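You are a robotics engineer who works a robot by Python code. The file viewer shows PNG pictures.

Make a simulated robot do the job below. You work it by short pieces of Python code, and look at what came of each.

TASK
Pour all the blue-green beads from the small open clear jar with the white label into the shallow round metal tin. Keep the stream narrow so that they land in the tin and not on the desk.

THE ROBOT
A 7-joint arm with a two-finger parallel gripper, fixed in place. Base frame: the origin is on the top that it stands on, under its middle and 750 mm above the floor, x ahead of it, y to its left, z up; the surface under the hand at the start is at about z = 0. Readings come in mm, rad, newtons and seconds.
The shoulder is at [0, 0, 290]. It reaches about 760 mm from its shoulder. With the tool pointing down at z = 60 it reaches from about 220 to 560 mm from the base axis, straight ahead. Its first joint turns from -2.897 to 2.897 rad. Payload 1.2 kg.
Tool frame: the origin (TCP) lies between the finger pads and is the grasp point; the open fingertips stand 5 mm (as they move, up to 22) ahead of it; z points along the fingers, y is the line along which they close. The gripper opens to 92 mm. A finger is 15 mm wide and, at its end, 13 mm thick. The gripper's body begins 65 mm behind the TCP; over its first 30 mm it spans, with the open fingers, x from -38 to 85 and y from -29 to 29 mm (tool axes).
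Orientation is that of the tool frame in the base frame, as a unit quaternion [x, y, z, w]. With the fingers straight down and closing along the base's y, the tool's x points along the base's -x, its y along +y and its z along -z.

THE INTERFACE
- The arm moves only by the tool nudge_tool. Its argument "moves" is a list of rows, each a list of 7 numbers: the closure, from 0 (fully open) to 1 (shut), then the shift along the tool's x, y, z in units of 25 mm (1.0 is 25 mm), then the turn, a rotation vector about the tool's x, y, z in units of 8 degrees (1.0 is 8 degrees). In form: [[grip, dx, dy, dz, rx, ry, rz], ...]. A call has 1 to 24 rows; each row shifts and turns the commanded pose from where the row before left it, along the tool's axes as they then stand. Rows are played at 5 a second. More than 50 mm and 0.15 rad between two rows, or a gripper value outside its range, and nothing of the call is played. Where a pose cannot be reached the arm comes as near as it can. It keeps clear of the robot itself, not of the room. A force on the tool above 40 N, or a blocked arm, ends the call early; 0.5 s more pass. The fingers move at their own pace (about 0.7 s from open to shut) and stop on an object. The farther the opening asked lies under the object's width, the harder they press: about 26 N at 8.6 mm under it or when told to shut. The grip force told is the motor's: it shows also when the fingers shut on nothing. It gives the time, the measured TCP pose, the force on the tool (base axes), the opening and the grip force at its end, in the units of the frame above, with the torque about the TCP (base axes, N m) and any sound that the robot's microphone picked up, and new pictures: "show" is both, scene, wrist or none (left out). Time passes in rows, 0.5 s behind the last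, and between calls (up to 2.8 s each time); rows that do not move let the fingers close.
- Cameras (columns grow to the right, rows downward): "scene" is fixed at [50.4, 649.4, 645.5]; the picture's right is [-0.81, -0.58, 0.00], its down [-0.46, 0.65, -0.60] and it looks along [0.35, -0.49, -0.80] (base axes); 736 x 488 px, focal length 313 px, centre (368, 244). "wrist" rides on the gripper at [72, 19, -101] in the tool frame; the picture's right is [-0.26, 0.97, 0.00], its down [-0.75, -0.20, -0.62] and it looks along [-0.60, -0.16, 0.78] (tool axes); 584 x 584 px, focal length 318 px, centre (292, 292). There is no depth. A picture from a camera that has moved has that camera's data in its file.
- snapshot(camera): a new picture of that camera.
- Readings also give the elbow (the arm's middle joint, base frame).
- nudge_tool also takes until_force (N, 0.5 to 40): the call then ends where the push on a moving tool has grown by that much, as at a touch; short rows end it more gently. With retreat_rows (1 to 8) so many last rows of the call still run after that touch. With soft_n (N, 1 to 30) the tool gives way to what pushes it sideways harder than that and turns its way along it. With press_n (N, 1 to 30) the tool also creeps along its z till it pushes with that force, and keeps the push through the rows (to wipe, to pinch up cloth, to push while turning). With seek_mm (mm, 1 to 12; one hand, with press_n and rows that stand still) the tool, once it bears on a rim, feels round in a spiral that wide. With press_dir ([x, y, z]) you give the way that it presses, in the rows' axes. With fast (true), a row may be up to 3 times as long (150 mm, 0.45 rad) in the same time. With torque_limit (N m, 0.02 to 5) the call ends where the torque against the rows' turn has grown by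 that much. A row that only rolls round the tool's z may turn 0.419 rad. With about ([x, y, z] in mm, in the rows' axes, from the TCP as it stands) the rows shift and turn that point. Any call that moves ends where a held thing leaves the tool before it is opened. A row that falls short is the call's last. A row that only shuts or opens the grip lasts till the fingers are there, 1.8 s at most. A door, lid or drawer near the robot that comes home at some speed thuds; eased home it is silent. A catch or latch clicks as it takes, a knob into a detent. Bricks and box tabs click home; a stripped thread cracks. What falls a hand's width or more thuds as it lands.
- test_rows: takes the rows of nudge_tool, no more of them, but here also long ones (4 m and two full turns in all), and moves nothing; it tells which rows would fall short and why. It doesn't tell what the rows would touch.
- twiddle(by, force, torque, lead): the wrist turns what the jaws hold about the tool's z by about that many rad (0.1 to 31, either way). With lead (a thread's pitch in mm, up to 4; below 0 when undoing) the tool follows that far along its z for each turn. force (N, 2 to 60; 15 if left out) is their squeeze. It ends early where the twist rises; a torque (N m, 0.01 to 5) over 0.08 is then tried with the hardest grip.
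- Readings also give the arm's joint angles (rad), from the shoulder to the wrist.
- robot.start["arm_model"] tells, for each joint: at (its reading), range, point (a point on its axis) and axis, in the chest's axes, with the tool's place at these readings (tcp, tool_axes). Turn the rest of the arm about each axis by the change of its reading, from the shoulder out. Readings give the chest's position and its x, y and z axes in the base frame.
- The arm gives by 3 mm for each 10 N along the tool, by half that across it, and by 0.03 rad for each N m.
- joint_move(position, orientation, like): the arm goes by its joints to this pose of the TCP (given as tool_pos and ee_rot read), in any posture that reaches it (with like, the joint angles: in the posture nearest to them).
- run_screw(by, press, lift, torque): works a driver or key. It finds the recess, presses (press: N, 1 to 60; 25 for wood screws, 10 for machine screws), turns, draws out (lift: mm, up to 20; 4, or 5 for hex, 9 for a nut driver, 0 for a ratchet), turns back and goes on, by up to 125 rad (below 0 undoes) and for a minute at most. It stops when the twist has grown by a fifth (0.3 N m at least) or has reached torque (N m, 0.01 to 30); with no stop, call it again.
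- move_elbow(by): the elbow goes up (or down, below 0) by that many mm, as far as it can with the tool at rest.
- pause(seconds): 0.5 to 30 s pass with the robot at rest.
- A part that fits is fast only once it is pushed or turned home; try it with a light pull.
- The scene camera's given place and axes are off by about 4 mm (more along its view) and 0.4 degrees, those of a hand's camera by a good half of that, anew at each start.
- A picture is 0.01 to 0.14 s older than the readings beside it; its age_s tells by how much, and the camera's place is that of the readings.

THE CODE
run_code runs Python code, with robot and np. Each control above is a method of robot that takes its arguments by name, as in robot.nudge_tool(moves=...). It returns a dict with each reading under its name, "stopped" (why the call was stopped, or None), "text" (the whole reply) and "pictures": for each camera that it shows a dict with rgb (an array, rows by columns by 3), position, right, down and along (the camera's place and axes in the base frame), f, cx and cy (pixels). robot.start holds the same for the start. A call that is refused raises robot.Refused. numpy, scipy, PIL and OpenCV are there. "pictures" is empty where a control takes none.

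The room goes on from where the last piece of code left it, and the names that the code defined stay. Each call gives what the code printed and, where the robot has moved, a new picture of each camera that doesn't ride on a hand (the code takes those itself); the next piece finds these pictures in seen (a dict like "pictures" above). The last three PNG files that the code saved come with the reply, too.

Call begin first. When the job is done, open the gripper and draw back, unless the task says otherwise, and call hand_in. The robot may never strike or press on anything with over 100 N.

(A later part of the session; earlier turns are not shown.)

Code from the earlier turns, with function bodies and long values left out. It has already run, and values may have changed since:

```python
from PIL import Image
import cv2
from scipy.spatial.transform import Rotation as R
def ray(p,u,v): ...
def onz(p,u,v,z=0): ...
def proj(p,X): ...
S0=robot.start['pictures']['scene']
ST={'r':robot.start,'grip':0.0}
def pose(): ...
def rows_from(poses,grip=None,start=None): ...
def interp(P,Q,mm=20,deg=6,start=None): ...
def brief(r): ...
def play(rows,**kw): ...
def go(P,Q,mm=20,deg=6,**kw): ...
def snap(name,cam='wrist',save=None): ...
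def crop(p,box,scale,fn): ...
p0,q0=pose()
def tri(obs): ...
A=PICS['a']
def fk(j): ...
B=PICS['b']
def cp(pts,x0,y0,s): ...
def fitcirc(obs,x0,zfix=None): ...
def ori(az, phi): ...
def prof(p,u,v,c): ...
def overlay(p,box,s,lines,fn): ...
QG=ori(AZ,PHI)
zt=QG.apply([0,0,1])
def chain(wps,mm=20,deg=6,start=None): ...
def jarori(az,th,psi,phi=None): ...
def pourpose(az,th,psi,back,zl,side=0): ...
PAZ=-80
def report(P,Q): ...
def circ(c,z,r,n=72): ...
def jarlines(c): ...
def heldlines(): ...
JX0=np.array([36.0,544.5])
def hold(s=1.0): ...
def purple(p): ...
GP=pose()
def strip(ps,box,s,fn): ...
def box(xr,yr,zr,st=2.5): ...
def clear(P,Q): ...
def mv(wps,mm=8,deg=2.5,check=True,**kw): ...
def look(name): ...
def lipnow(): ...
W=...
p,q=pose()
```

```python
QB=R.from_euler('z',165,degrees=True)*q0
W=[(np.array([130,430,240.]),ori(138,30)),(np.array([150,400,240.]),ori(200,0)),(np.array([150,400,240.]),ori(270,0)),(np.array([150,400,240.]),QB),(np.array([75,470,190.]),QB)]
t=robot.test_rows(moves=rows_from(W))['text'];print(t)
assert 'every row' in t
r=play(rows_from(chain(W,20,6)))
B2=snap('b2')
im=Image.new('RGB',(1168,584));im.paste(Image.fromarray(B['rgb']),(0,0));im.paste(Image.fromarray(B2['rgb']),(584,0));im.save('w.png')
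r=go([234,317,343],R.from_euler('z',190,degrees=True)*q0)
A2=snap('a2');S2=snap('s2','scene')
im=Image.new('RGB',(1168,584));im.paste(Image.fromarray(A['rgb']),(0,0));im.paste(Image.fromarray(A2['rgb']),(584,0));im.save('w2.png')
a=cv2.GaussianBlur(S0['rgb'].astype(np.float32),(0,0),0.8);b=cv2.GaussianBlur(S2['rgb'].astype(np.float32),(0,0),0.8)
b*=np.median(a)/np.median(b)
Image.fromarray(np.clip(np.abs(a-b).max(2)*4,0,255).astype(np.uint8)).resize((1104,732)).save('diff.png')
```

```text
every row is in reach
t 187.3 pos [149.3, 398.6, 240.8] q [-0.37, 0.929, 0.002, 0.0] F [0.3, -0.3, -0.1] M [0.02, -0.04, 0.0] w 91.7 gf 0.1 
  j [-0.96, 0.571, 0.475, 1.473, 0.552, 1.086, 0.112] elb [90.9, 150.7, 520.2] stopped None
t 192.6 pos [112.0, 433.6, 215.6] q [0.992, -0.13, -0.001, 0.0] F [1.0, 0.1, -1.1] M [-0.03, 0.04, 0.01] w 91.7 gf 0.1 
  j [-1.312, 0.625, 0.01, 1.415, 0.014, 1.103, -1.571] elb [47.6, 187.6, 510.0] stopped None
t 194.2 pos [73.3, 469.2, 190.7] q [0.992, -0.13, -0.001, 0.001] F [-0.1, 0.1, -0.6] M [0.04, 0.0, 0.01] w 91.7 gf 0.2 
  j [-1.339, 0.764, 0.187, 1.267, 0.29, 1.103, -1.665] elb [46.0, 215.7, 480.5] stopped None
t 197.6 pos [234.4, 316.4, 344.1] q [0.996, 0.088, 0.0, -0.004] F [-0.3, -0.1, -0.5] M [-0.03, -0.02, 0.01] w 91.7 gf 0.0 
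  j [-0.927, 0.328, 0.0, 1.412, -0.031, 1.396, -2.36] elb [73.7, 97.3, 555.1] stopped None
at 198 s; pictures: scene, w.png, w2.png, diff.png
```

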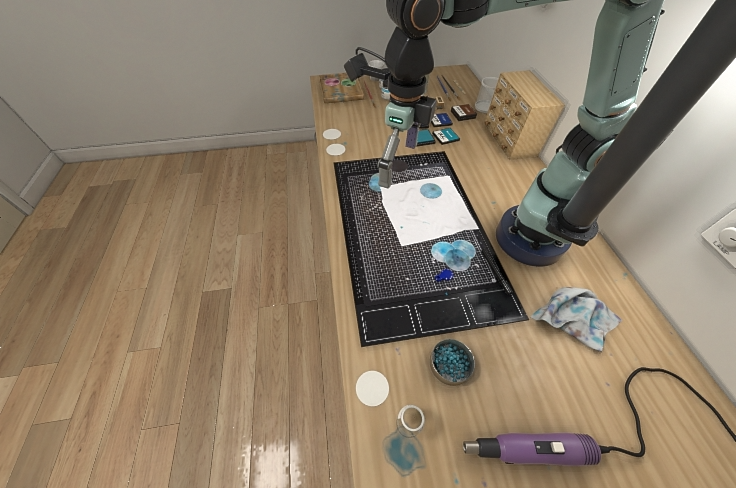

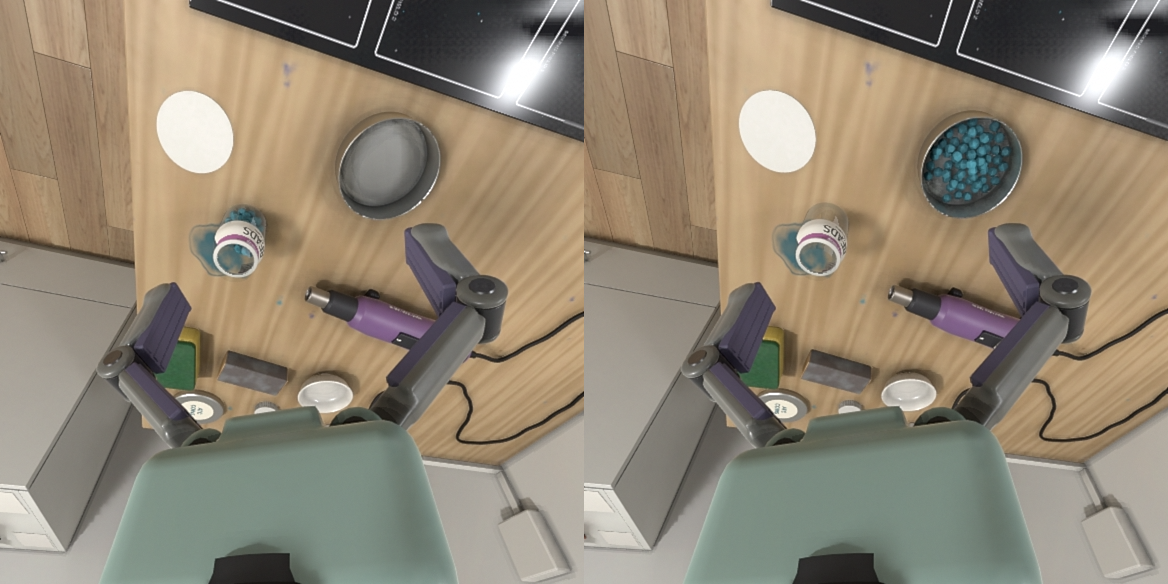

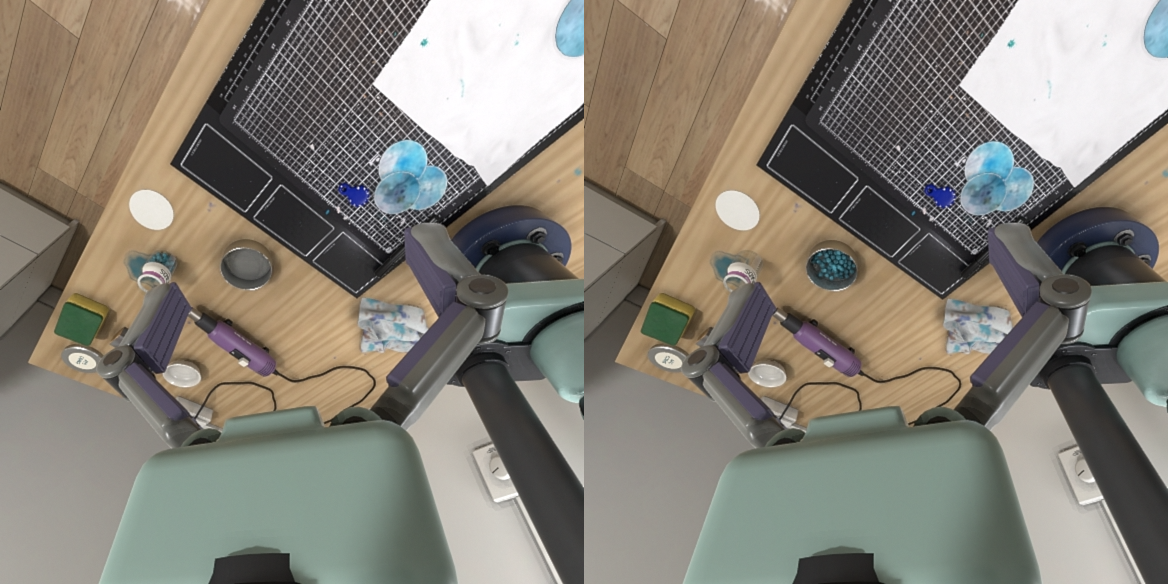

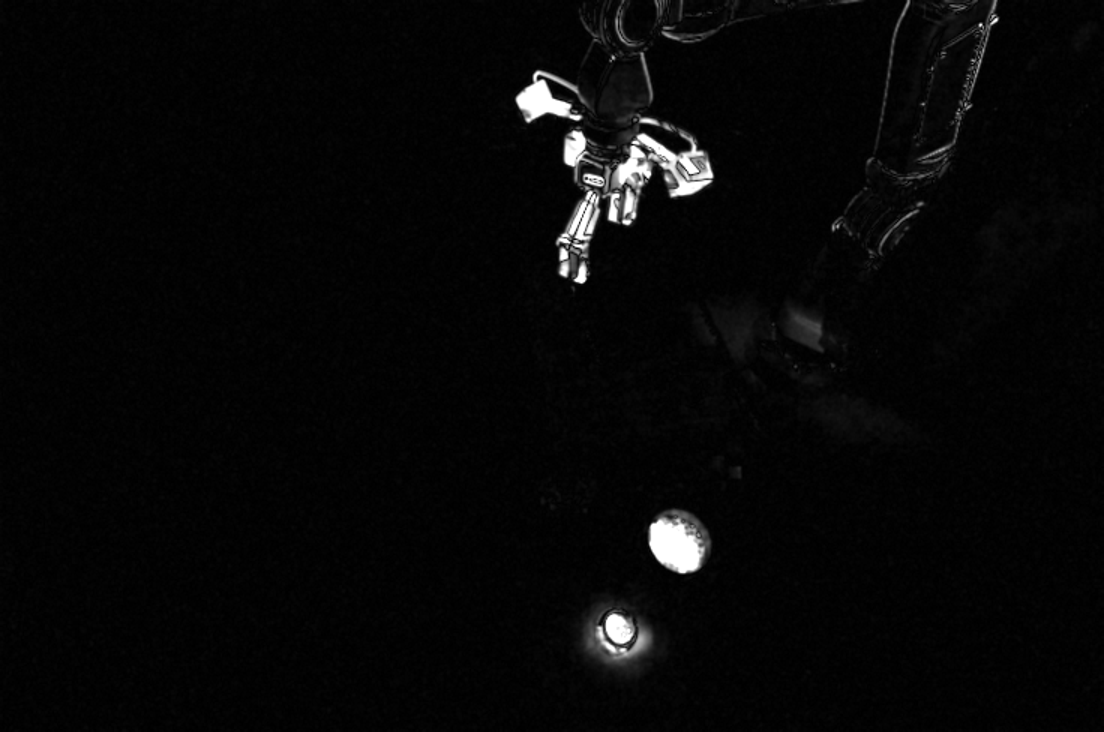

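Request:
hand_in()

```text
Handed in.
```

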